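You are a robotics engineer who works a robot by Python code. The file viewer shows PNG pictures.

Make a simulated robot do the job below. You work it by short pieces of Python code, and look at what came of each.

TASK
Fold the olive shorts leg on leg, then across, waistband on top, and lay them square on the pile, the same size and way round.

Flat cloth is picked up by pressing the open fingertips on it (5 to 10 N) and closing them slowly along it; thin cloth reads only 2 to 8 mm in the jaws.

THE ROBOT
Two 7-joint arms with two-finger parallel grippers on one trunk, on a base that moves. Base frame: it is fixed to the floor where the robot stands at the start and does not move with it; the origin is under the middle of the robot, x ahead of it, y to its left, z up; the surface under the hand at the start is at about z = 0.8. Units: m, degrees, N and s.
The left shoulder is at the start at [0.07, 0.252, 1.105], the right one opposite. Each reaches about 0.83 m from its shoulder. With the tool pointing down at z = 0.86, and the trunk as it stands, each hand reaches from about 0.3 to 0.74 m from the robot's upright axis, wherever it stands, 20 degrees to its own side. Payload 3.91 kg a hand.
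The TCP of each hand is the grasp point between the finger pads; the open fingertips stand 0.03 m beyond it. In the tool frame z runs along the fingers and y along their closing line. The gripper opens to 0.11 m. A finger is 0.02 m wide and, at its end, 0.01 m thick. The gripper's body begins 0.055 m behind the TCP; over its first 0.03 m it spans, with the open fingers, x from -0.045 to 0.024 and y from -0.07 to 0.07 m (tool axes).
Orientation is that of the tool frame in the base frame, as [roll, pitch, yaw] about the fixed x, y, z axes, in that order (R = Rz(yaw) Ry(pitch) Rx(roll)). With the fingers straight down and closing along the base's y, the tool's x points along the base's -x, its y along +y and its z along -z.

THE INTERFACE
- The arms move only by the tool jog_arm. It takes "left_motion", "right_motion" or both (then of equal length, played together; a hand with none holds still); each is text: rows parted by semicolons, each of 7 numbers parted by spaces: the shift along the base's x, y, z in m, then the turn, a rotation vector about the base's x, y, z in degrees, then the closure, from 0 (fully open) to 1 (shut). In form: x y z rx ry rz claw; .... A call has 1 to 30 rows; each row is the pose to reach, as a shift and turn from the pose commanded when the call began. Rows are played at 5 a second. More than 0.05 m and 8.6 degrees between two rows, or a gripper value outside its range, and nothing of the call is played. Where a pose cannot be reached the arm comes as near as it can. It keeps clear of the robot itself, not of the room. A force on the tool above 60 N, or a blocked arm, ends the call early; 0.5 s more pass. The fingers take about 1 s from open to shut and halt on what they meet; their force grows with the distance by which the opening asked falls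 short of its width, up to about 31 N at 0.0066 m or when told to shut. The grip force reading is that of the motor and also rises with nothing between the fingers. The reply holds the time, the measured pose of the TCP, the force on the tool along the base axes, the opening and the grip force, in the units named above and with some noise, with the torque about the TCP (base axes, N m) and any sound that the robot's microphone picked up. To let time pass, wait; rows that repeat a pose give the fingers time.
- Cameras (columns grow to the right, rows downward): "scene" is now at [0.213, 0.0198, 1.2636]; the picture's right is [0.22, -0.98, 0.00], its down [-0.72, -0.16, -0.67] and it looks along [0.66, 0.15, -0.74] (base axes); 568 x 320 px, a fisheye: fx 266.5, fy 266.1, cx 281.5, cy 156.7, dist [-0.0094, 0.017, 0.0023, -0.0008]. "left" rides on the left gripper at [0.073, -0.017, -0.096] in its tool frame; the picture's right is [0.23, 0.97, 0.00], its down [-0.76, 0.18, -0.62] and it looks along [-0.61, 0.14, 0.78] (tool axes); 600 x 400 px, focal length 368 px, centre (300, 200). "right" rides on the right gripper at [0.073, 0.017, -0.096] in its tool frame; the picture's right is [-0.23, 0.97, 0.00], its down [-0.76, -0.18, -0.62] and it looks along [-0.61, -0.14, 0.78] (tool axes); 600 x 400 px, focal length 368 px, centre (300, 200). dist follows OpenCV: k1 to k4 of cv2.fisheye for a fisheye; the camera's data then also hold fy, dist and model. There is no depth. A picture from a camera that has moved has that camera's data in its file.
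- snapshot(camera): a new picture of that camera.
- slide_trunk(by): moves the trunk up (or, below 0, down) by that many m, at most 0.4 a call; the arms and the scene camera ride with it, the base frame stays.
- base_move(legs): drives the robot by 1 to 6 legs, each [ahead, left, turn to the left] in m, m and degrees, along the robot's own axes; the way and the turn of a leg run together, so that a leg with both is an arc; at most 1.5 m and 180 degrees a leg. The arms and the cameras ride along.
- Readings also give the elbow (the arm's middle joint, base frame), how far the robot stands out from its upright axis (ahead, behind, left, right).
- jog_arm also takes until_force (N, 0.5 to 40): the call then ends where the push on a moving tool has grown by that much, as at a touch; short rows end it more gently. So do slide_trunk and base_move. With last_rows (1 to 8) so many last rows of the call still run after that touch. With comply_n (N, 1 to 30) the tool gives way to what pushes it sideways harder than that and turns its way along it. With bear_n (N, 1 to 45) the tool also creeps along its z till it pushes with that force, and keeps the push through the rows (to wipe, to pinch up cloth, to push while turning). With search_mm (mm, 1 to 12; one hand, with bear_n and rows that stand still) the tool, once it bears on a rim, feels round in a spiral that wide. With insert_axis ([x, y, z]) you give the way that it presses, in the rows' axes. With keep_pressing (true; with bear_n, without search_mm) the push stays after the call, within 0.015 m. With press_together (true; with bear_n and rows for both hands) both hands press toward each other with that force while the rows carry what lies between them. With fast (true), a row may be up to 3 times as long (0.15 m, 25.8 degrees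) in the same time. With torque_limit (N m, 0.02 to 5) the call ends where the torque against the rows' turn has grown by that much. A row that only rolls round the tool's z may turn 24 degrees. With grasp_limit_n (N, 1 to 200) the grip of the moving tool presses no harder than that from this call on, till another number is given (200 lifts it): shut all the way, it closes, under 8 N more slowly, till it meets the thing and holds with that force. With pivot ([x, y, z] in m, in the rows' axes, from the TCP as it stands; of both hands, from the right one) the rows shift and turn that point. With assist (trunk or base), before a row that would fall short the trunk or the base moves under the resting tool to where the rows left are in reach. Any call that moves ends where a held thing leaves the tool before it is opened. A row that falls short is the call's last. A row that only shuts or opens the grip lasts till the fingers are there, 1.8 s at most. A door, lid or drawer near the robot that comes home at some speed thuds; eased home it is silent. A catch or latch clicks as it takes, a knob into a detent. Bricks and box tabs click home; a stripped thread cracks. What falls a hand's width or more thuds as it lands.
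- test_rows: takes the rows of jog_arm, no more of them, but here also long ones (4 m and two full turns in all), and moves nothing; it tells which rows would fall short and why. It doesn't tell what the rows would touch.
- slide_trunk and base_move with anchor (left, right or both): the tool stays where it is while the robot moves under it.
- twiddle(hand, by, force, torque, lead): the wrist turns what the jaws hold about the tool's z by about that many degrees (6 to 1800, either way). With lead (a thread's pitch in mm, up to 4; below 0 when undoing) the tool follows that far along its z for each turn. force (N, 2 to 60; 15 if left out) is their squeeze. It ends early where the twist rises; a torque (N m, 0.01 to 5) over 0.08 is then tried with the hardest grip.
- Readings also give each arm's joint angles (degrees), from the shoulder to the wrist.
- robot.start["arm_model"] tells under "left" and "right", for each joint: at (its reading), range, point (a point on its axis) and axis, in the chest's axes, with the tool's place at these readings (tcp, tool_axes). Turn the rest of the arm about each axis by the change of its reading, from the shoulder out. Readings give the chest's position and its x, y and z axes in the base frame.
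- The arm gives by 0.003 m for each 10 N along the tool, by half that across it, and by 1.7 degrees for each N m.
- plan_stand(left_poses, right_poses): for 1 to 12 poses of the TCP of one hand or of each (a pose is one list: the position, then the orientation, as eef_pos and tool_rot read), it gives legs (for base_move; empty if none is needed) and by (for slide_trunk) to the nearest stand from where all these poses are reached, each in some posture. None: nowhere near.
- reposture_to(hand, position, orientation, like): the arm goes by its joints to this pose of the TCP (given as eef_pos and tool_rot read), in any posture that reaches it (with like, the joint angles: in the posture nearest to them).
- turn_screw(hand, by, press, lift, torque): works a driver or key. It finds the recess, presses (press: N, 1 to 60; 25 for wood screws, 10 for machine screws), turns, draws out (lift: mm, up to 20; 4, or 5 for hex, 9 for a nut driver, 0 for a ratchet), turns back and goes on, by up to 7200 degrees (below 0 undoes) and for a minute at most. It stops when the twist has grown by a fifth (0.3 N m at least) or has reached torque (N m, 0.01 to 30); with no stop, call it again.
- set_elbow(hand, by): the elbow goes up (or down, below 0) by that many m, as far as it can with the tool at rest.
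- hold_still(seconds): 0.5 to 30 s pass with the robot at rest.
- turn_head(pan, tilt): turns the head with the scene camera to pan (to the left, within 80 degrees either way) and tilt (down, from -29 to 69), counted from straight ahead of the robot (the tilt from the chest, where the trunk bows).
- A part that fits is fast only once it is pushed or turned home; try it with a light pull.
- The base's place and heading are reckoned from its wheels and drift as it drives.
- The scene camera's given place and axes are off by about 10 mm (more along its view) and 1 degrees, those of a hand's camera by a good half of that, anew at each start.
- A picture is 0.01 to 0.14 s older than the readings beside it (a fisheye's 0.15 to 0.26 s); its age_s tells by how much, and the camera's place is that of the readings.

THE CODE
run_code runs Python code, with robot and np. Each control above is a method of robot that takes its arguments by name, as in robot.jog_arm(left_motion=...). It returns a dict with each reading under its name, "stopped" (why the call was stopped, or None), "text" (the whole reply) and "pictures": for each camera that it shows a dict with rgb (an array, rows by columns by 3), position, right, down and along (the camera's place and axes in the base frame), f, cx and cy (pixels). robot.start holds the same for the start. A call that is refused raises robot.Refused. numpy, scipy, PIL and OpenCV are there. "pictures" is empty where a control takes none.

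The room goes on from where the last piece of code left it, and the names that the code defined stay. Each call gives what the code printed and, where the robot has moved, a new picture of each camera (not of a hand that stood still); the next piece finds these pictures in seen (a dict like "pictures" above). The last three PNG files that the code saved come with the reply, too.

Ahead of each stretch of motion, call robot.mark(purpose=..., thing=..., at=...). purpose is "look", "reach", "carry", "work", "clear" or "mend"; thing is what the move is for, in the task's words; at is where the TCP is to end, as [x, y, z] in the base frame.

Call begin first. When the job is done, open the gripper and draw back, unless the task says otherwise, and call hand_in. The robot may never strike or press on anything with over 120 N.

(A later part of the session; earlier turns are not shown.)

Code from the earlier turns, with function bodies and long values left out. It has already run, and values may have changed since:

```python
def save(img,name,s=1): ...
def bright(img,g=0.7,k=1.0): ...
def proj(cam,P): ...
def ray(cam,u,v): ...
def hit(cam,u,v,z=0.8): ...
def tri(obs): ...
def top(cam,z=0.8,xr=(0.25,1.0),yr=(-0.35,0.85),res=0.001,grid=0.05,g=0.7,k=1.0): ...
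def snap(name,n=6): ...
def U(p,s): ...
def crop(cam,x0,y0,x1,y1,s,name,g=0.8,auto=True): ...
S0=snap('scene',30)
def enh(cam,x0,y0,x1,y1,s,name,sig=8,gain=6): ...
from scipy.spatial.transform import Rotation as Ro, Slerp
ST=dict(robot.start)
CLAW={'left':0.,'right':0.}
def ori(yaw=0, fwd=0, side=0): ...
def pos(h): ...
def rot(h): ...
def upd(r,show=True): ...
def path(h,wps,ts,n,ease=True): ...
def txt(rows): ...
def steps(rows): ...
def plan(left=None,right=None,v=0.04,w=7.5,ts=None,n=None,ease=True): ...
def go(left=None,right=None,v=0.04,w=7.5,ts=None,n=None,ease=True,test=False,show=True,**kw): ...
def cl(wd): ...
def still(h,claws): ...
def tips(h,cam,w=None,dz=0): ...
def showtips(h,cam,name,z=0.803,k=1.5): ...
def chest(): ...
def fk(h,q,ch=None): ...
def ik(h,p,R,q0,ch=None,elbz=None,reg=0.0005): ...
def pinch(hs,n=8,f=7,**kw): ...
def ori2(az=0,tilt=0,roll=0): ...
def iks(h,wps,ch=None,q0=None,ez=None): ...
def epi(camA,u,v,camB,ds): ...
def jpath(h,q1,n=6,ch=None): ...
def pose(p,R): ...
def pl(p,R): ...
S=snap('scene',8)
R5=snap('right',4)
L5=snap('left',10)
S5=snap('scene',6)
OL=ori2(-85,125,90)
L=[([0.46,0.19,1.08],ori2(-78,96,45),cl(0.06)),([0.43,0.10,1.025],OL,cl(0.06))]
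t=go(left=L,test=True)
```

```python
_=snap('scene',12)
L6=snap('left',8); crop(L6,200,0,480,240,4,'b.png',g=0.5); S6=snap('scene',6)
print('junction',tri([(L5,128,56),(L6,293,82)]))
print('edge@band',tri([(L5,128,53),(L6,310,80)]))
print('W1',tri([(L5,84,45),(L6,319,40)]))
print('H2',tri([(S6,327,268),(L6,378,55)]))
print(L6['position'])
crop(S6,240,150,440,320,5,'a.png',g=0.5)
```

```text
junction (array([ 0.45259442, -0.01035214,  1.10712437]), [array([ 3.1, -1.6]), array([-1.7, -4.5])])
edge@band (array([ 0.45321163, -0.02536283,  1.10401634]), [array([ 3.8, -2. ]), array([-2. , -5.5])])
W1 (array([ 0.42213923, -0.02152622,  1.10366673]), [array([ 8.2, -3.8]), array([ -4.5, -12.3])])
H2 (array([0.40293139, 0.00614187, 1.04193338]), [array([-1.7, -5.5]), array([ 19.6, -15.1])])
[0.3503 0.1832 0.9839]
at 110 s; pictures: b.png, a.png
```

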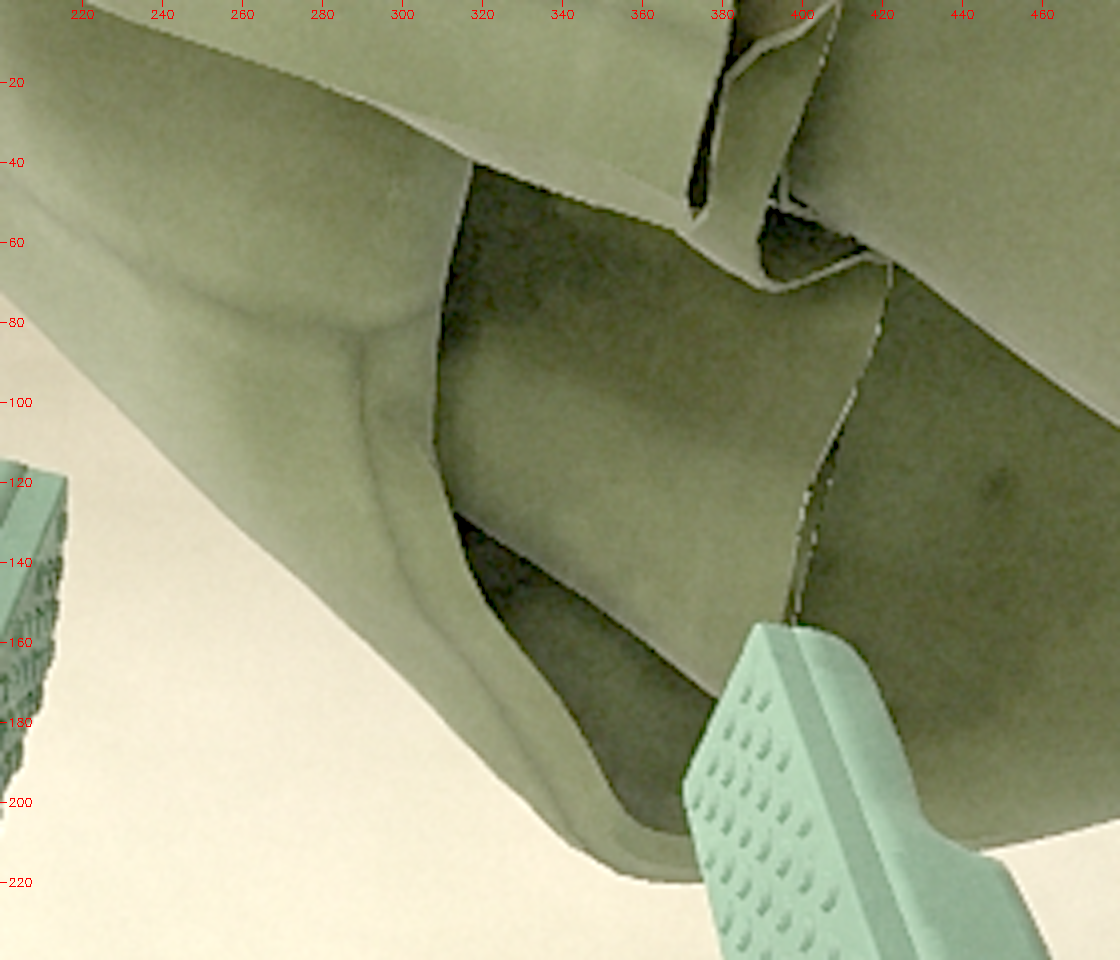

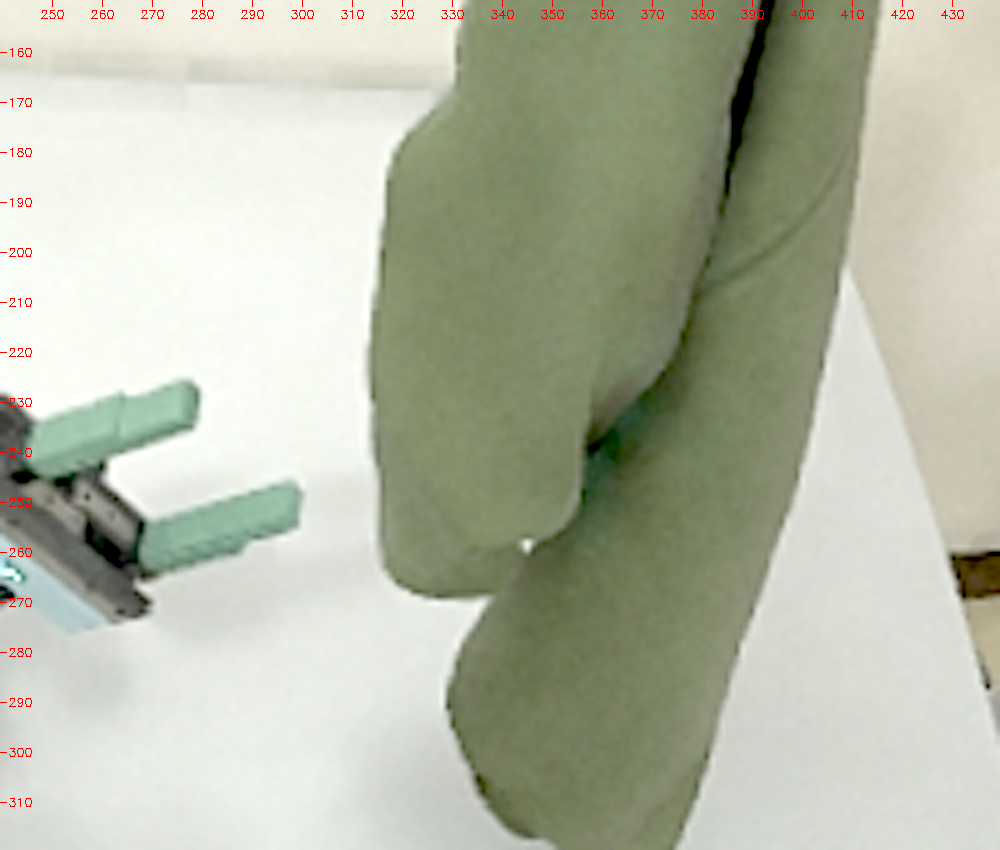

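```python
OL=ori2(-92,128,90)
L=[([0.446,0.052,1.072],OL,cl(0.068)),([0.444,-0.006,1.116],OL,cl(0.068))]
t=go(left=L,test=True)
if 'every row' in t['text']:
    r=go(left=L,v=0.022)
    L7=snap('left',4); save(bright(L7['rgb'],0.5,2.2),'l.png',2)
```

```text
5 rows; every row is in reach
t 112.6 stopped: None
  left [0.4441, -0.0054, 1.1164] [-52.2, 0.0, 178.2] F [-0.3, 0.6, 0.0] w 0.0678 g 0.0
  right [0.4574, -0.0507, 1.4722] [-152.5, -17.9, 40.6] F [0.0, 0.4, -2.4] w 0.0043 g 31.2
   left joints allow a turn about the tool's z of: [110.0, -190.0]
at 113 s; pictures: scene, left, l.png
```

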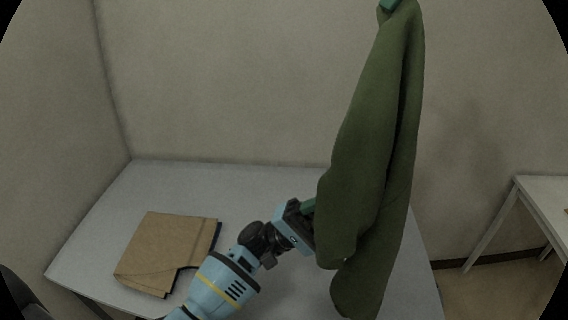

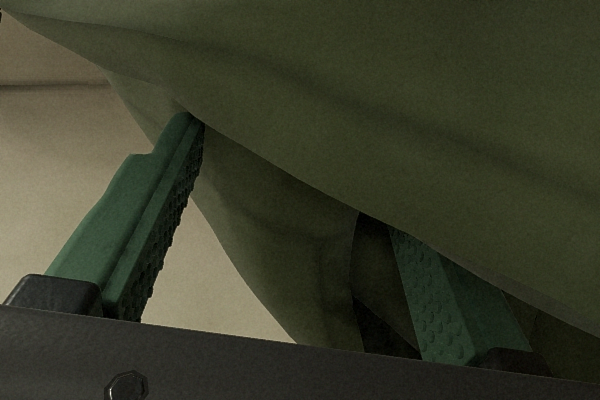

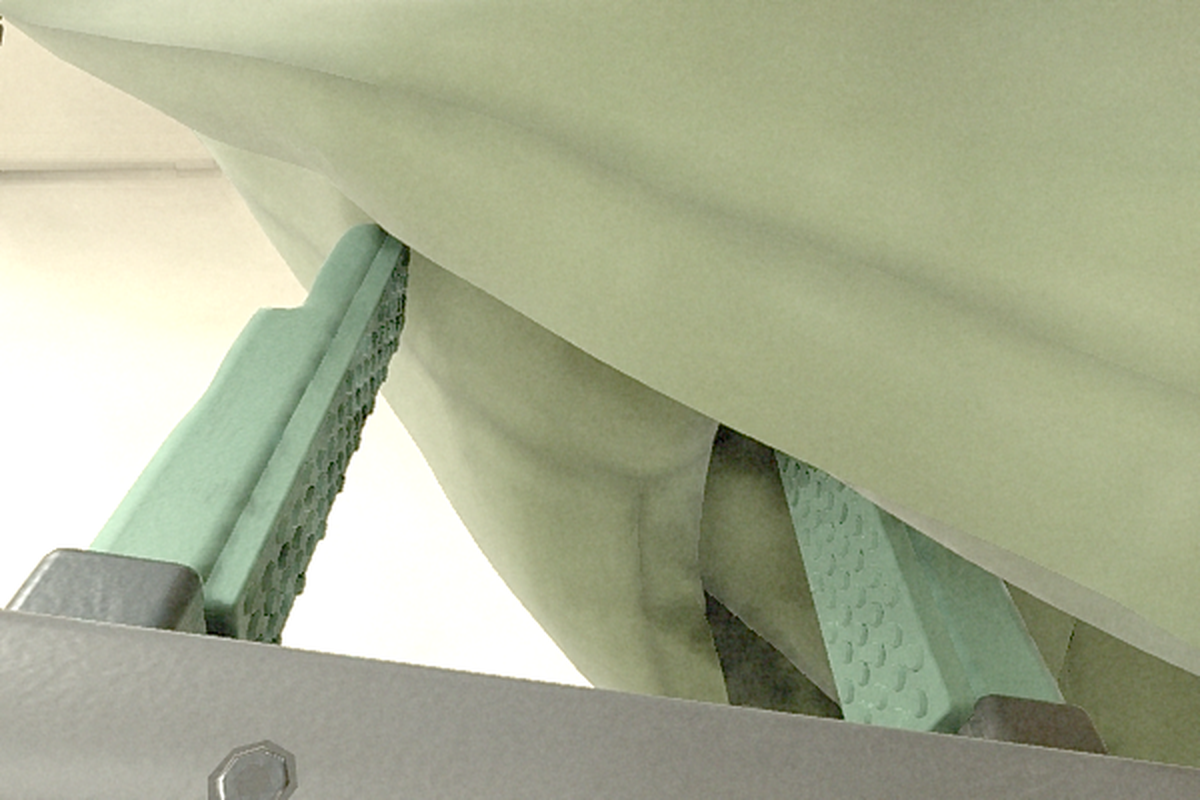

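```python
L7=snap('left',6)
Rt=rot('left').as_matrix()
for n,o in(('junction',[(L6,293,82),(L7,322,239)]),('edge',[(L6,310,78),(L7,353,228)]),('leg2 edge',[(L6,320,41),(L7,360,212)])):
    p,res=tri(o); print(n,p.round(4),res,'tool',(Rt.T@(p-pos('left'))).round(4))
```

```text
junction [ 0.4518 -0.0027  1.1018] [array([-1.8,  0.7]), array([ 3.7, -1. ])] tool [-0.0076  0.0098 -0.0113]
edge [ 0.4513 -0.0161  1.0978] [array([-1.6,  0.9]), array([ 3.2, -1.3])] tool [-0.0075  0.0212 -0.0031]
leg2 edge [0.421  0.0098 1.0865] [array([-10.9,   5.1]), array([26. , -7.7])] tool [ 0.0235  0.0148 -0.0297]
at 113 s; pictures: none, as the robot has not moved
```

```python
c0=CLAW['left']
r=upd(robot.jog_arm(left_motion=still('left',list(np.linspace(c0,1,6)[1:])+[1])))
L8=snap('left',3); save(bright(L8['rgb'],0.5,2.2),'l.png',2)
```

```text
t 116.0 stopped: None
  left [0.4441, -0.0061, 1.1161] [-51.7, 0.1, 178.2] F [0.0, 0.4, 0.4] w 0.0032 g 31.2
  right [0.4574, -0.0507, 1.4721] [-152.5, -17.9, 40.6] F [0.3, 0.1, -2.9] w 0.0043 g 31.0
   left joints allow a turn about the tool's z of: [110.0, -190.0]
at 117 s; pictures: scene, left, l.png
```

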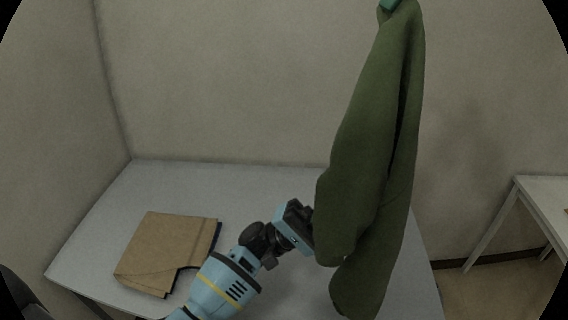

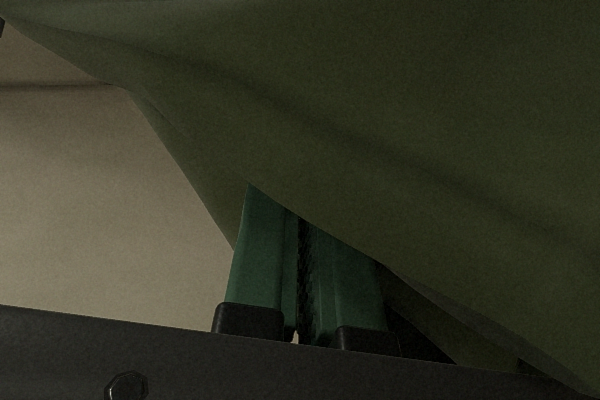

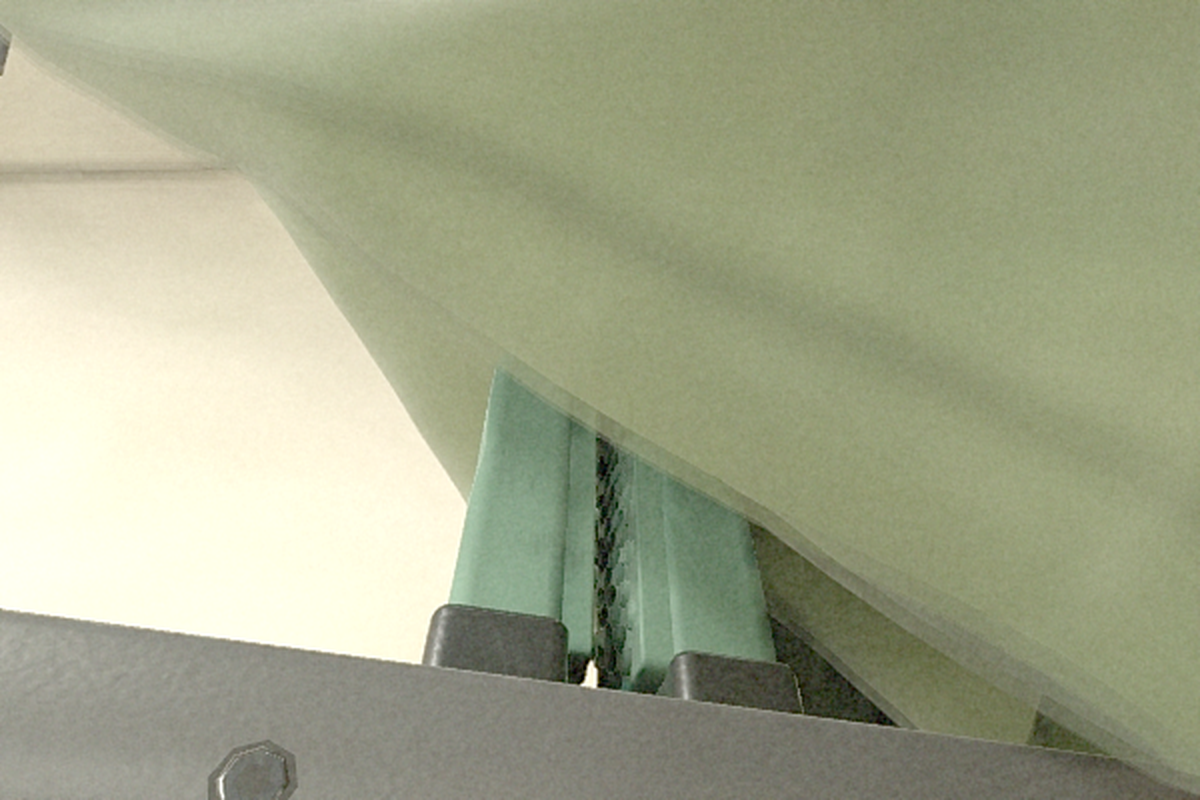

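```python
def tip(h): return pos(h)+rot(h).apply([0,0,0.03])
def T(p,R,c=None): return (np.array(p,float)-R.apply([0,0,0.03]),R,c)
print(tip('left'),tip('right'),np.linalg.norm(tip('left')-tip('right')))
RT=[np.array(p) for p in([0.455,-0.07,1.445],[0.455,-0.11,1.42],[0.455,-0.15,1.39],[0.455,-0.17,1.37])]
LT=[RT[i]+0.303*np.array([np.cos(np.radians(e))*np.cos(np.radians(a)),np.cos(np.radians(e))*np.sin(np.radians(a)),-np.sin(np.radians(e))]) for i,(e,a) in enumerate(((67,85),(45,78),(22,70),(0,62)))]
L=[T(p,R) for p,R in zip(LT,(ori2(-90,110,100),ori2(-88,90,115),ori2(-85,70,125),ori2(-85,50,130)))]
Rr=[T(p,R) for p,R in zip(RT,(ori2(92,38,-218),ori2(82,44,-200),ori2(72,50,-180),ori2(62,55,-160)))]
iks('left',L); iks('right',Rr); t=go(left=L,right=Rr,test=True)
```

```text
[ 0.44332805 -0.02963065  1.13469334] [ 0.45459515 -0.03485963  1.44677776] 0.31233151552335686
left [0.465 0.076 1.156] [ 40.  23. -25.  93. 136. -59.  23.] err 0.0 elb [0.19 0.37 1.  ]
left [0.498 0.13  1.206] [ 57.  37. -33.  91. 130. -62.  54.] err 0.0 elb [0.23 0.44 1.09]
left [0.549 0.142 1.287] [ 83.  35. -43.  77. 119. -74.  78.] err 0.0 elb [0.29 0.43 1.2 ]
left [0.595 0.12  1.389] [113.  15. -55.  35. 110. -97.  78.] err 0.0 elb [0.32 0.31 1.35]
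right [ 0.456 -0.088  1.469] [133.  24. -80.  61. -44.  96.   1.] err 0.0 elb [ 0.27 -0.36  1.44]
right [ 0.452 -0.131  1.442] [128.  38. -77.  78. -48.  85.  -7.] err 0.0 elb [ 0.25 -0.43  1.4 ]
right [ 0.448 -0.172  1.409] [123.  50. -75.  93. -53.  75. -19.] err 0.0 elb [ 0.22 -0.49  1.36]
right [ 0.443 -0.192  1.387] [119.  58. -73. 104. -61.  65. -29.] err 0.0 elb [ 0.19 -0.52  1.33]
16 rows; every row is in reach
at 118 s; pictures: scene
```

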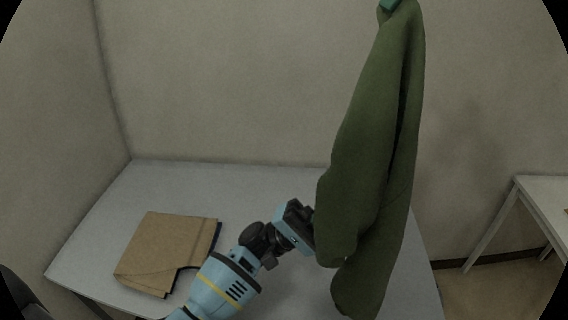

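```python
robot.mark(purpose='work',thing='olive shorts, spread by the waistband',at=[float(x) for x in L[-1][0]])
r=go(left=L,right=Rr,v=0.03,w=7)
print(ST['left_joint angles'],ST['right_joint angles'],np.linalg.norm(tip('left')-tip('right')))
```

```text
t 122.6 stopped: None
  left [0.5945, 0.1181, 1.3893] [-137.9, -30.2, -146.6] F [-3.9, -6.1, -1.5] w 0.0032 g 31.1
  right [0.4437, -0.1894, 1.3872] [153.5, -50.7, 95.0] F [3.4, 7.0, -1.3] w 0.0043 g 30.9
   left joints allow a turn about the tool's z of: [250.0, -90.0] | right joints allow a turn about the tool's z of: [210.0, -150.0]
[113.4, 14.6, -57.1, 33.3, 112.4, -96.5, 77.9] [118.7, 58.3, -73.3, 104.1, -60.5, 64.7, -28.9] 0.2981317584283442
at 123 s; pictures: scene, right, left
```

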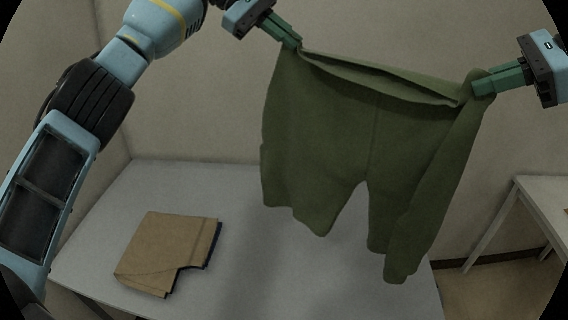

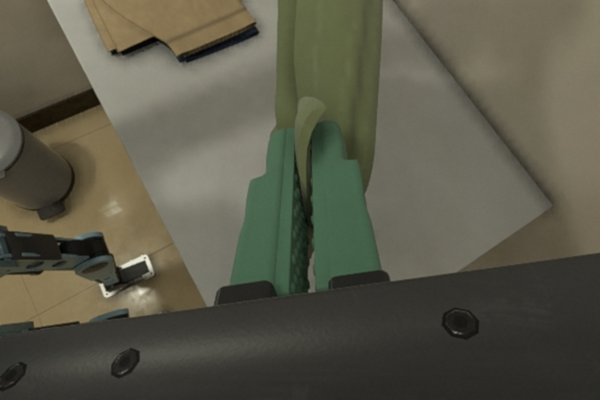

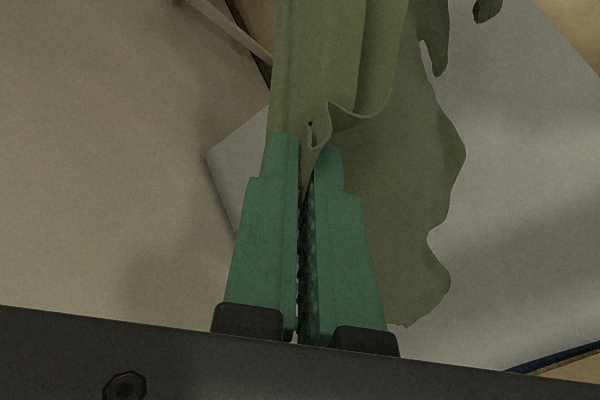

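```python
_=snap('scene',8)
S=snap('scene',8); save(bright(S['rgb'],0.55,1.2),'s.png',2.6)
L5=snap('left',4); R5=snap('right',4); save(np.hstack([bright(L5['rgb'],0.5,1.6),bright(R5['rgb'],0.5,1.6)]),'l.png',1.3)
```

```text
at 129 s; pictures: s.png, l.png
```

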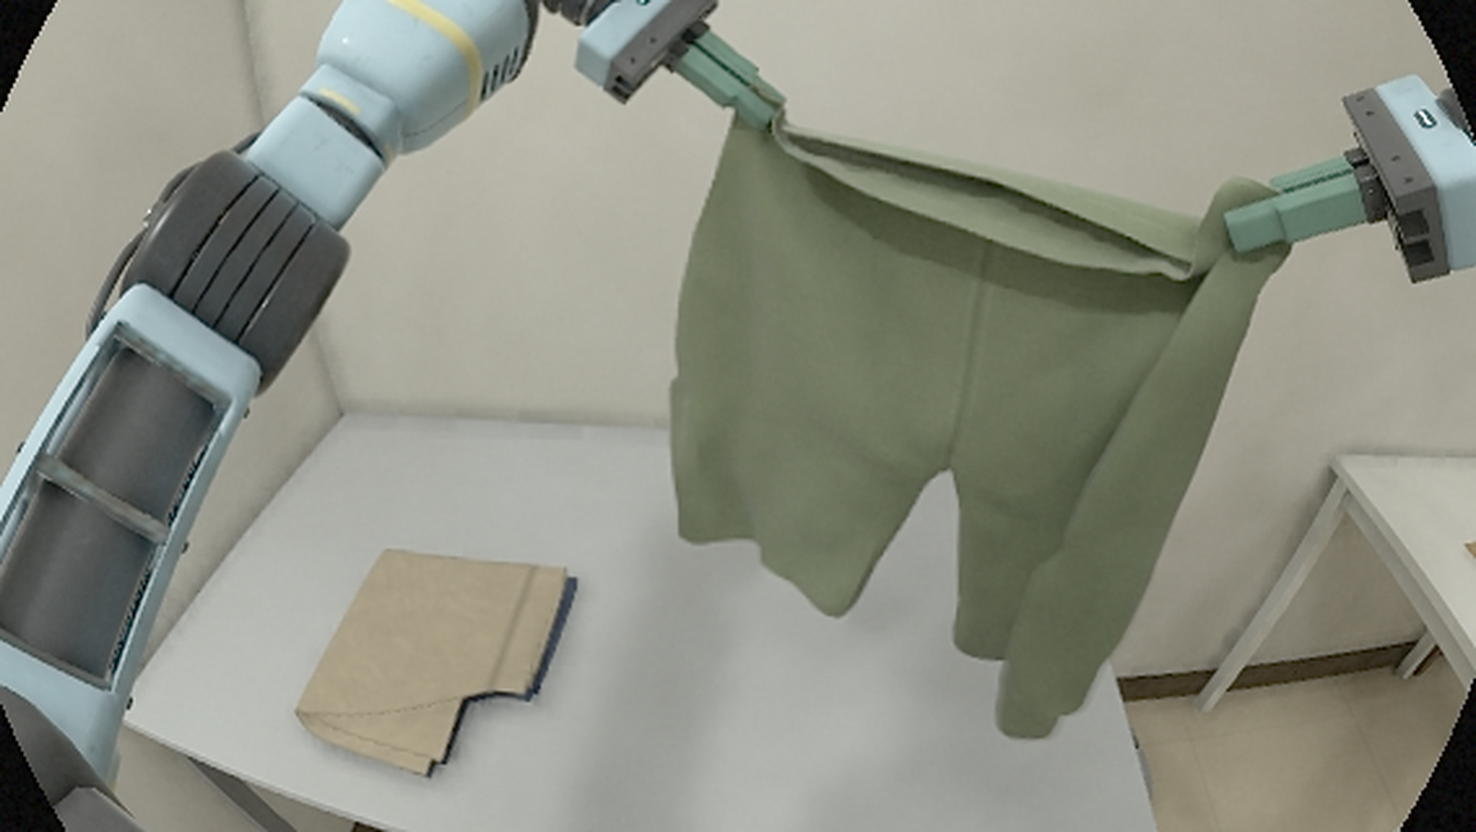

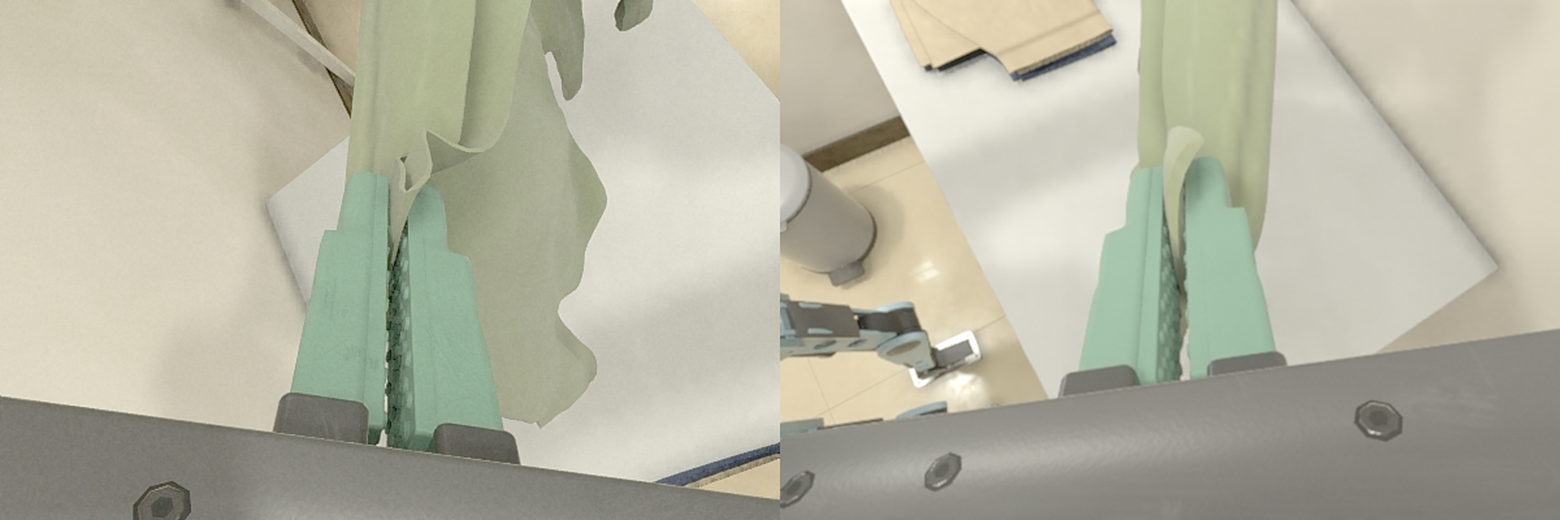

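```python
a,b=tip('left'),tip('right'); u=(a-b); u[2]=0; u/=np.linalg.norm(u); nrm=np.array([u[1],-u[0],0]); mid=(a+b)/2
def onplane(cam,px,off=0):
    d=ray(cam,*px); t=((mid+off*nrm-cam['position'])@nrm)/(d@nrm); p=cam['position']+t*d
    return np.round([(p-mid)@u,p[2]-mid[2]],3)
for n,p in(('crotch',(948,468)),('I1',(835,617)),('I2',(960,650)),('H1',(682,540)),('H2',(1080,712)),('seam top',(988,240)),('Ltip',(775,115)),('Rtip',(1232,232))):
    print(n,onplane(S,U(p,2.6)))
print(a,b)
# pile measures, from the scene pictures
for n,p in(('wb far',(566,569)),('wb near',(526,692)),('fold far',(387,549)),('fold near',(296,712)),('hem out',(428,775))):
    print(n,hit(S,*U(p,2.6),0.828 if n!='hem out' else 0.815).round(3))
for n,p in(('wb far',(568,390)),('wb near',(495,573)),('fold far',(331,389)),('fold near',(197,625)),('hem out',(354,702))):
    print(n,hit(S0,*U(p,3),0.828 if n!='hem out' else 0.815).round(3))
```

```text
crotch [-0.009 -0.217]
I1 [ 0.066 -0.439]
I2 [-0.062 -0.391]
H1 [ 0.273 -0.464]
H2 [-0.181 -0.39 ]
seam top [-0.007 -0.045]
Ltip [0.158 0.007]
Rtip [-0.147  0.002]
[0.59622403 0.09514522 1.37006187] [ 0.45522424 -0.16753631  1.37019497]
wb far [0.645 0.357 0.828]
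wb near [0.458 0.328 0.828]
fold far [0.604 0.617 0.828]
fold near [0.332 0.575 0.828]
hem out [0.331 0.391 0.815]
wb far [0.639 0.36  0.828]
wb near [0.45  0.328 0.828]
fold far [0.595 0.619 0.828]
fold near [0.326 0.57  0.828]
hem out [0.327 0.392 0.815]
at 129 s; pictures: none, as the robot has not moved
```

```python
robot.mark(purpose='look',thing='floor and table legs, before driving',at=[float(x) for x in pos('left')])
r=upd(robot.turn_head(pan=0,tilt=69))
S7=snap('scene',8); save(bright(S7['rgb'],0.5,1.3),'s.png',2.6)
save(top(S7,0.0,(-0.3,0.9),(-1.0,1.1),0.002,0.1,g=0.5,k=1.3),'t.png')
print(S7['position'],S7['along'])
```

```text
t 130.3 stopped: None
  left [0.5943, 0.1186, 1.3894] [-137.8, -30.2, -146.6] F [-3.7, -6.6, -1.6] w 0.0032 g 30.4
  right [0.4437, -0.1893, 1.3868] [153.5, -50.7, 95.1] F [4.0, 6.8, -1.2] w 0.0043 g 30.8
[7.7600e-02 1.0000e-04 1.3989e+00] [ 3.628e-01  7.000e-04 -9.319e-01]
at 130 s; pictures: scene, s.png, t.png
```

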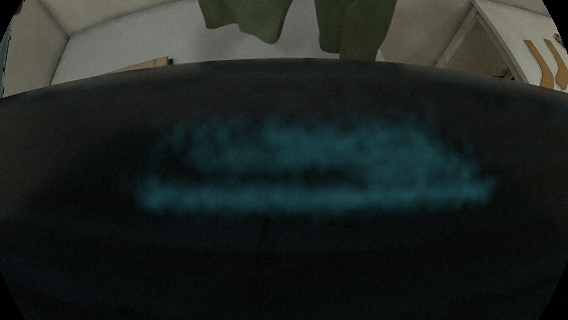

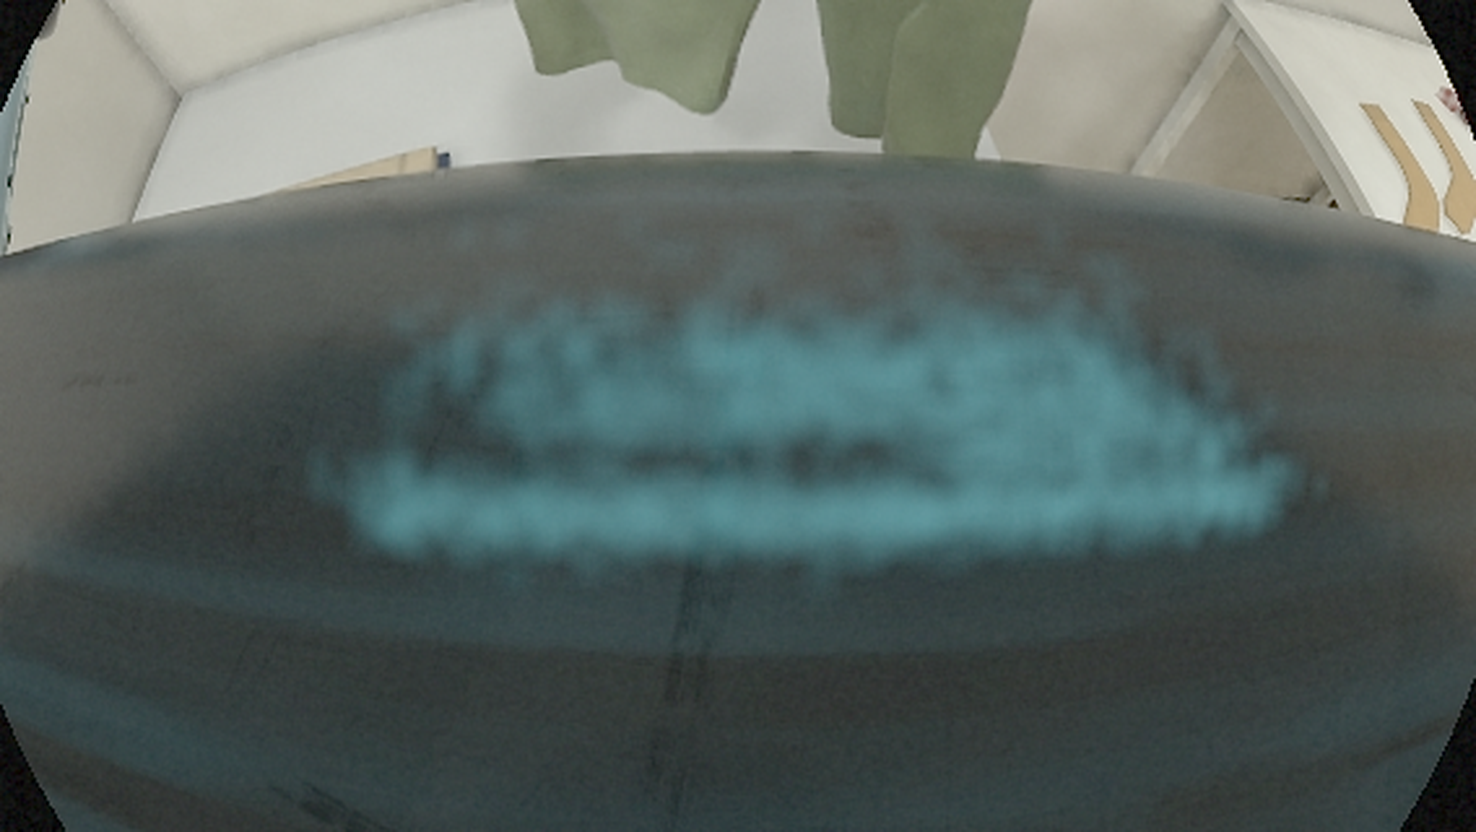

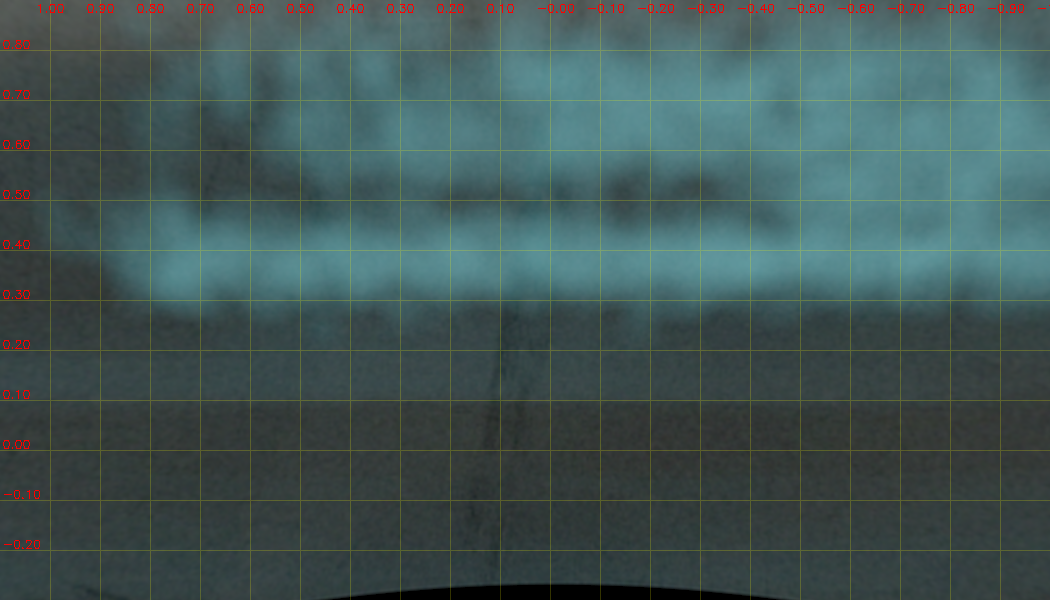

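```python
R5=snap('right',6); crop(R5,0,60,260,340,4,'a.png',g=0.55)
print('toe',hit(R5,152,268,0.02).round(2),hit(R5,102,290,0.02).round(2),'bin',hit(R5,52,205,0.02).round(2),hit(R5,72,175,0.0).round(2))
C0=np.array([0.363,-0.358,0.8]); ex=np.array([0.992,0.128,0]); ey=np.array([-0.128,0.992,0])
def tb(a,b,z=0.8): p=C0+a*ex+b*ey; p[2]=z; return p
def ab(p): return np.round([(p-C0)@ex,(p-C0)@ey],3)
for a_ in(0.03,0.06):
  for px in((1330,893),(1250,900),(1110,957),(130,722),(388,878)):
    d=ray(S0,*U(px,3)); t=((C0+a_*ex-S0['position'])@ex)/(d@ex); print(a_,px,(S0['position']+t*d).round(2))
print('chair',[hit(S0,*U(p,3),z).round(2) for p,z in(((40,700),0.8),((40,700),0.7),((150,795),0.47),((415,957),0.47))])
```

```text
toe [0.09 0.1  0.02] [-0.1   0.09  0.02] bin [-0.18  0.48  0.02] [-0.09  0.59  0.  ]
0.03 (1330, 893) [ 0.39 -0.37  0.62]
0.03 (1250, 900) [ 0.38 -0.28  0.63]
0.03 (1110, 957) [ 0.38 -0.25  0.33]
0.03 (130, 722) [0.24 0.85 0.62]
0.03 (388, 878) [0.25 0.76 0.11]
0.06 (1330, 893) [ 0.44 -0.45  0.48]
0.06 (1250, 900) [ 0.42 -0.35  0.48]
0.06 (1110, 957) [ 0.42 -0.31  0.12]
0.06 (130, 722) [0.24 1.04 0.47]
0.06 (388, 878) [ 0.26  0.93 -0.16]
chair [array([0.2 , 0.75, 0.8 ]), array([0.19, 0.91, 0.7 ]), array([0.17, 0.92, 0.47]), array([0.17, 0.46, 0.47])]
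at 130 s; pictures: a.png
```

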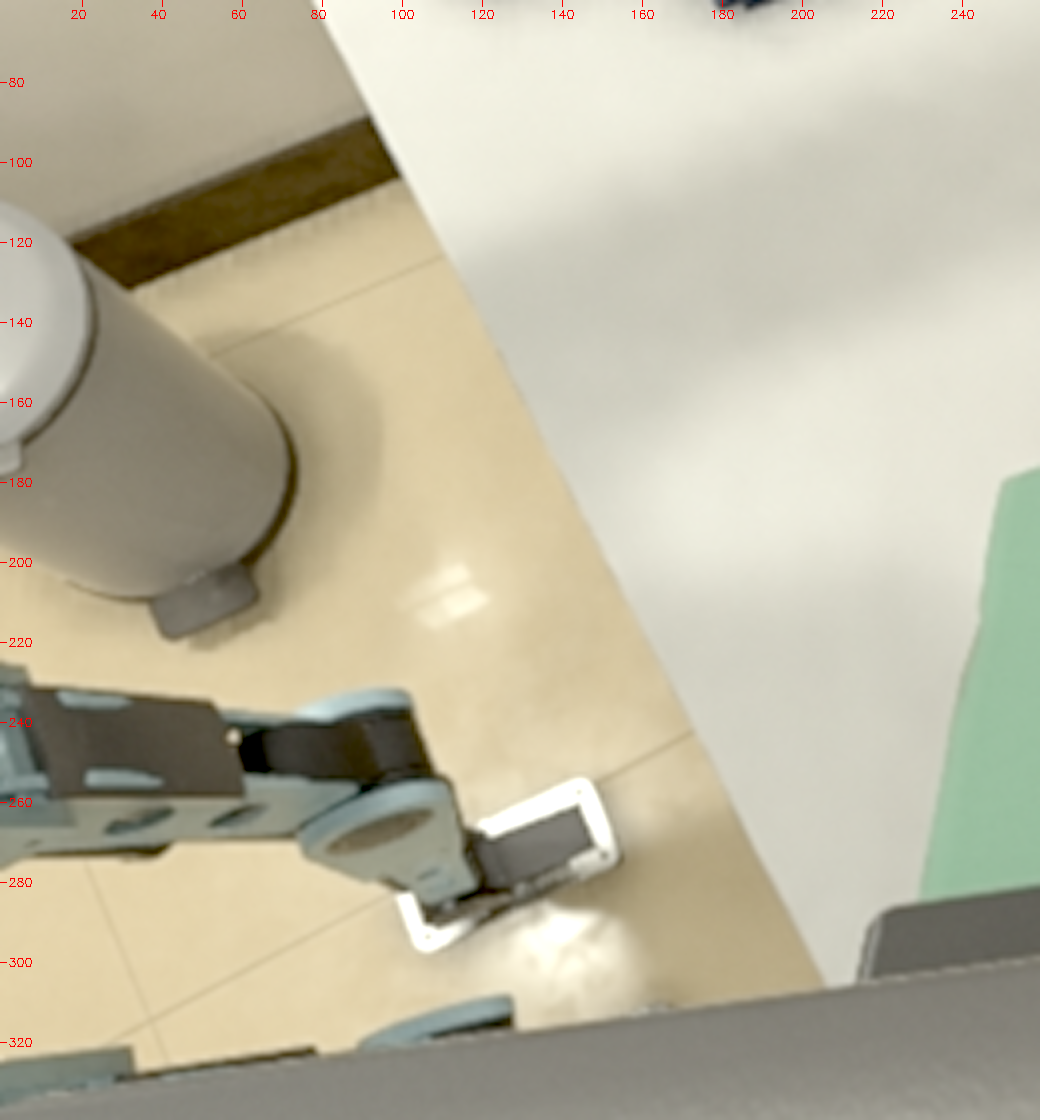

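```python
robot.mark(purpose='carry',thing='olive shorts, to lay them flat',at=[0.72,-0.2,1.39])
r=upd(robot.turn_head(pan=18,tilt=42),show=False)
# arc leg: chord to (0.14,-0.05) with a turn of -25
th=np.radians(-25); ch=np.array([0.14,-0.05]); k=(th/2)/np.sin(th/2); c,s=np.cos(-th/2),np.sin(-th/2)
leg=k*np.array([c*ch[0]-s*ch[1],s*ch[0]+c*ch[1]]); print(leg)
r=upd(robot.base_move(legs=[[float(leg[0]),float(leg[1]),-25]]))
print(ST['robot x, y, heading'],ST['chest position'],ST['stands out'])
```

```text
[ 0.14868006 -0.01866093]
t 133.9 stopped: None
  left [0.7281, -0.1954, 1.3902] [-137.9, -30.2, -171.7] F [-5.8, -3.8, -1.2] w 0.0032 g 30.8
  right [0.4602, -0.41, 1.3872] [153.3, -50.7, 70.1] F [6.0, 4.6, -1.3] w 0.0043 g 30.7
[0.1422, -0.0504, -25.6] [0.1283, -0.0447, 1.2589] [0.64, 0.28, 0.39, 0.6]
at 134 s; pictures: scene, right, left
```

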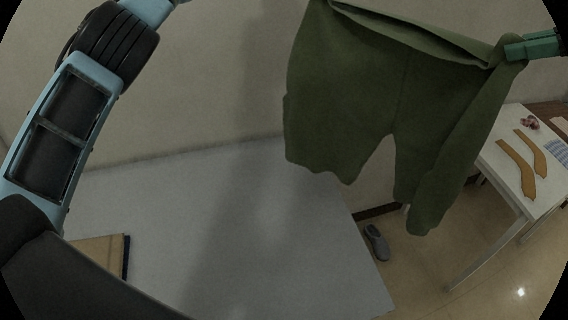

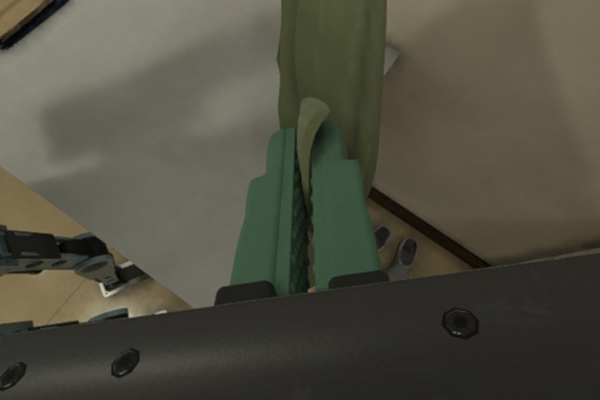

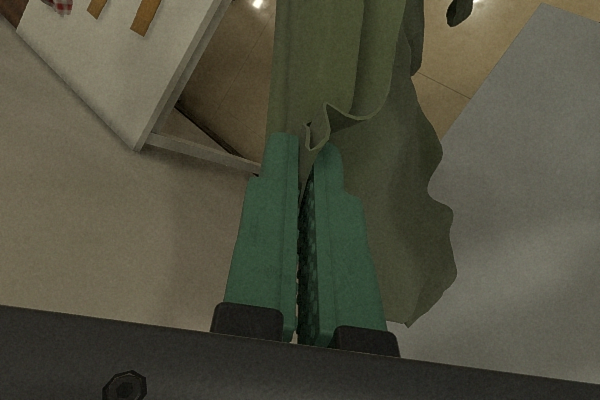

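```python
def oriY(yaw,az,tilt): return ori2(az,tilt,yaw-az)
path_=[(0.425,-0.005,1.30),(0.432,0.03,1.245),(0.445,0.17,1.14),(0.455,0.33,1.01),(0.458,0.47,0.905),(0.458,0.575,0.85)]
dd=[0.272,0.275,0.278,0.28,0.283,0.285]
oL=[oriY(-15,-62,44),oriY(-25,-58,40),oriY(-50,-55,18),oriY(-70,-60,4),oriY(-83,180,4),oriY(-83,187,8)]
oR=[oriY(-115,20,45),oriY(-112,22,45),oriY(-100,30,42),oriY(-92,38,42),oriY(-86,42,42),oriY(-83,42,42)]
L=[T(tb(a,b,z),R) for (a,b,z),R in zip(path_,oL)]
Rr=[T(tb(a-d,b,z),R) for (a,b,z),d,R in zip(path_,dd,oR)]
iks('left',L); iks('right',Rr); t=go(left=L,right=Rr,test=True)
print(ab(tip('left')),ab(tip('right')))
S8=snap('scene',4); save(top(S8,0.8,(0.25,1.15),(-0.5,0.5),0.001),'t.png')
```

```text
left [ 0.775 -0.29   1.322] [111.  10. -73.  47.  85. -69.  48.] err 0.0 elb [0.56 0.07 1.34]
left [ 0.777 -0.257  1.268] [107.  18. -76.  59.  83. -69.  43.] err 0.0 elb [0.57 0.11 1.32]
left [ 0.777 -0.125  1.169] [103.  31. -82.  70.  88. -84.  14.] err 0.0 elb [0.59 0.18 1.29]
left [0.771 0.029 1.04 ] [ 94.  49. -88.  80.  88. -84. -13.] err 0.0 elb [0.57 0.28 1.24]
left [0.759 0.167 0.935] [ 84.  61. -92.  78.  89. -77. -41.] err 0.0 elb [0.54 0.35 1.21]
left [0.748 0.272 0.88 ] [ 77.  67. -93.  69.  95. -72. -57.] err 0.0 elb [0.51 0.38 1.2 ]
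right [ 0.495 -0.351  1.321] [121.  48. -82. 113. -84.  66. -19.] err 0.0 elb [ 0.14 -0.58  1.36]
right [ 0.495 -0.316  1.266] [117.  47. -85. 120. -92.  60. -13.] err 0.0 elb [ 0.16 -0.58  1.34]
right [ 0.49  -0.178  1.162] [ 108.   28.  -90.  126. -113.   59.    2.] err 0.0 elb [ 0.26 -0.53  1.31]
right [ 0.479 -0.021  1.032] [  91.    2. -100.  115. -138.   61.   13.] err 0.0 elb [ 0.35 -0.4   1.21]
right [0.462 0.117 0.927] [  77.  -21. -110.   91. -149.   56.   14.] err 0.0 elb [ 0.35 -0.27  1.14]
right [0.446 0.221 0.872] [  42.  -23.  -96.   75. -164.   52.  -20.] err 0.032 elb [ 0.25 -0.21  1.01]
35 rows; left hand would fall short: row 3, 4, 5, 6, 7, 8 (row 3: the arm is stretched; short by 0.012 m and 3.0 degrees; another posture of the arm reaches the last pose; with assist the robot looks for a place from which the rows are in reach)
right hand would fall short: row 26, 27, 28, 29, 30 (row 26: the arm would meet the robot's body; short by 0.026 m and 1.0 degrees; no clear posture reaches the last pose from here; it does with the base 0.0 m ahead and 0.2 to the left; with assist the robot looks for a place from which the rows are in reach)
[0.372 0.094] [ 0.111 -0.052]
at 139 s; pictures: scene, t.png
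```

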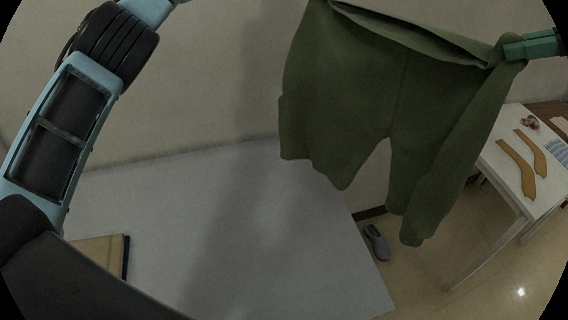

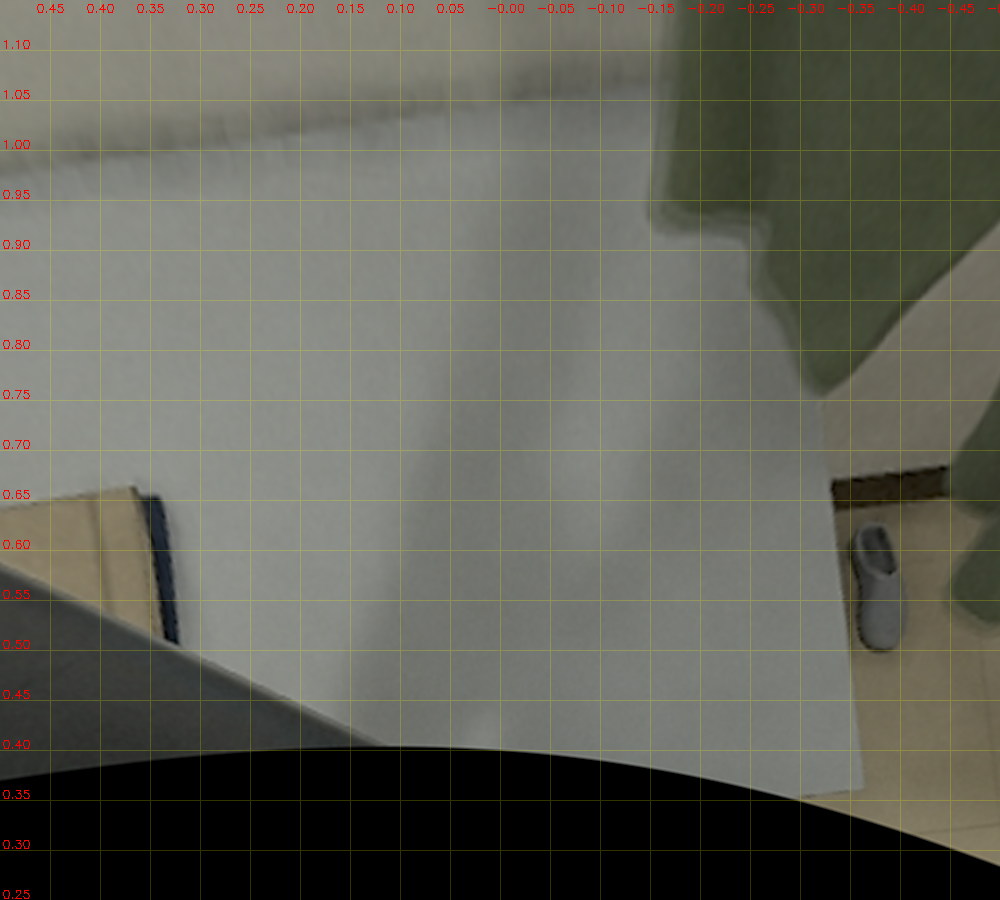

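```python
path_=[(0.40,0.05,1.335),(0.42,0.0,1.295),(0.43,0.03,1.24),(0.442,0.14,1.14),(0.452,0.26,1.03)]
pathR=[(0.128,-0.035,1.335),(0.148,-0.02,1.295),(0.156,0.02,1.24),(0.164,0.14,1.14),(0.172,0.26,1.03)]
oL=[oriY(5,-78,50),oriY(-12,-58,50),oriY(-25,-52,44),oriY(-48,-48,26),oriY(-66,-45,10)]
oR=[oriY(-120,30,50),oriY(-115,22,46),oriY(-112,22,45),oriY(-100,28,42),oriY(-92,34,42)]
L=[T(tb(*p),R) for p,R in zip(path_,oL)]
Rr=[T(tb(*p),R) for p,R in zip(pathR,oR)]
iks('left',L); iks('right',Rr); t=go(left=L,right=Rr,test=True)
rows=plan(L,Rr,v=0.035); print(len(rows['left']))
def tipd(rows):
    o={}
    for h in rows:
        R=Ro.from_rotvec(np.radians(rows[h][:,3:6]))*rot(h); o[h]=pos(h)+rows[h][:,:3]+R.apply([0,0,0.03])
    return np.linalg.norm(o['left']-o['right'],axis=1).round(3)
print(tipd(rows))
```

```text
left [ 0.749 -0.235  1.354] [107.  22. -62.  62.  93. -73.  71.] err 0.0 elb [0.58 0.13 1.32]
left [ 0.767 -0.285  1.314] [108.  16. -72.  62.  77. -64.  60.] err 0.0 elb [0.57 0.1  1.32]
left [ 0.773 -0.257  1.262] [106.  20. -77.  68.  75. -66.  49.] err 0.0 elb [0.58 0.12 1.31]
left [ 0.775 -0.153  1.167] [102.  31. -82.  76.  81. -76.  22.] err 0.0 elb [0.59 0.18 1.28]
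left [ 0.774 -0.039  1.06 ] [ 95.  42. -87.  79.  85. -81.  -4.] err 0.0 elb [0.58 0.24 1.24]
right [ 0.475 -0.388  1.354] [120.  55. -77. 109. -71.  64. -25.] err 0.0 elb [ 0.11 -0.6   1.34]
right [ 0.492 -0.367  1.316] [120.  51. -82. 113. -82.  64. -22.] err 0.0 elb [ 0.13 -0.59  1.35]
right [ 0.496 -0.326  1.261] [116.  48. -85. 120. -92.  60. -15.] err 0.0 elb [ 0.15 -0.59  1.33]
right [ 0.49  -0.208  1.162] [ 108.   32.  -91.  126. -112.   59.   -2.] err 0.0 elb [ 0.24 -0.54  1.31]
right [ 0.484 -0.089  1.052] [  94.   13.  -98.  122. -135.   60.    8.] err 0.0 elb [ 0.32 -0.46  1.23]
25 rows; every row is in reach
26
[0.298 0.297 0.295 0.294 0.291 0.289 0.287 0.284 0.279 0.275 0.273 0.273
 0.273 0.274 0.274 0.275 0.276 0.277 0.278 0.278 0.278 0.279 0.279 0.279
 0.28  0.28 ]
at 143 s; pictures: scene
```

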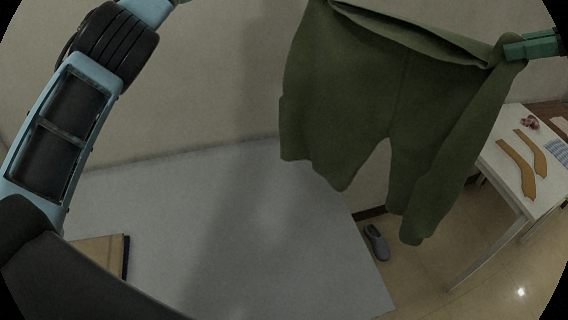

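```python
pathR[0]=(0.14,-0.03,1.335)
Rr=[T(tb(*p),R) for p,R in zip(pathR,oR)]
robot.mark(purpose='carry',thing='olive shorts, lay them flat',at=[float(x) for x in L[-1][0]])
r=go(left=L,right=Rr,v=0.035)
S8=snap('scene',3); save(bright(S8['rgb'],0.55,1.2),'s.png',2.6)
```

```text
t 149.2 stopped: None
  left [0.7744, -0.0384, 1.0587] [176.6, 9.4, 113.9] F [-0.5, 0.0, -1.0] w 0.0032 g 30.7
  right [0.4844, -0.0893, 1.0527] [144.2, -23.2, 95.4] F [0.6, 0.2, -0.6] w 0.004 g 31.0
   left joints allow a turn about the tool's z of: [160.0, -170.0] | right joints allow a turn about the tool's z of: [220.0, -160.0]
at 150 s; pictures: scene, right, left, s.png
```

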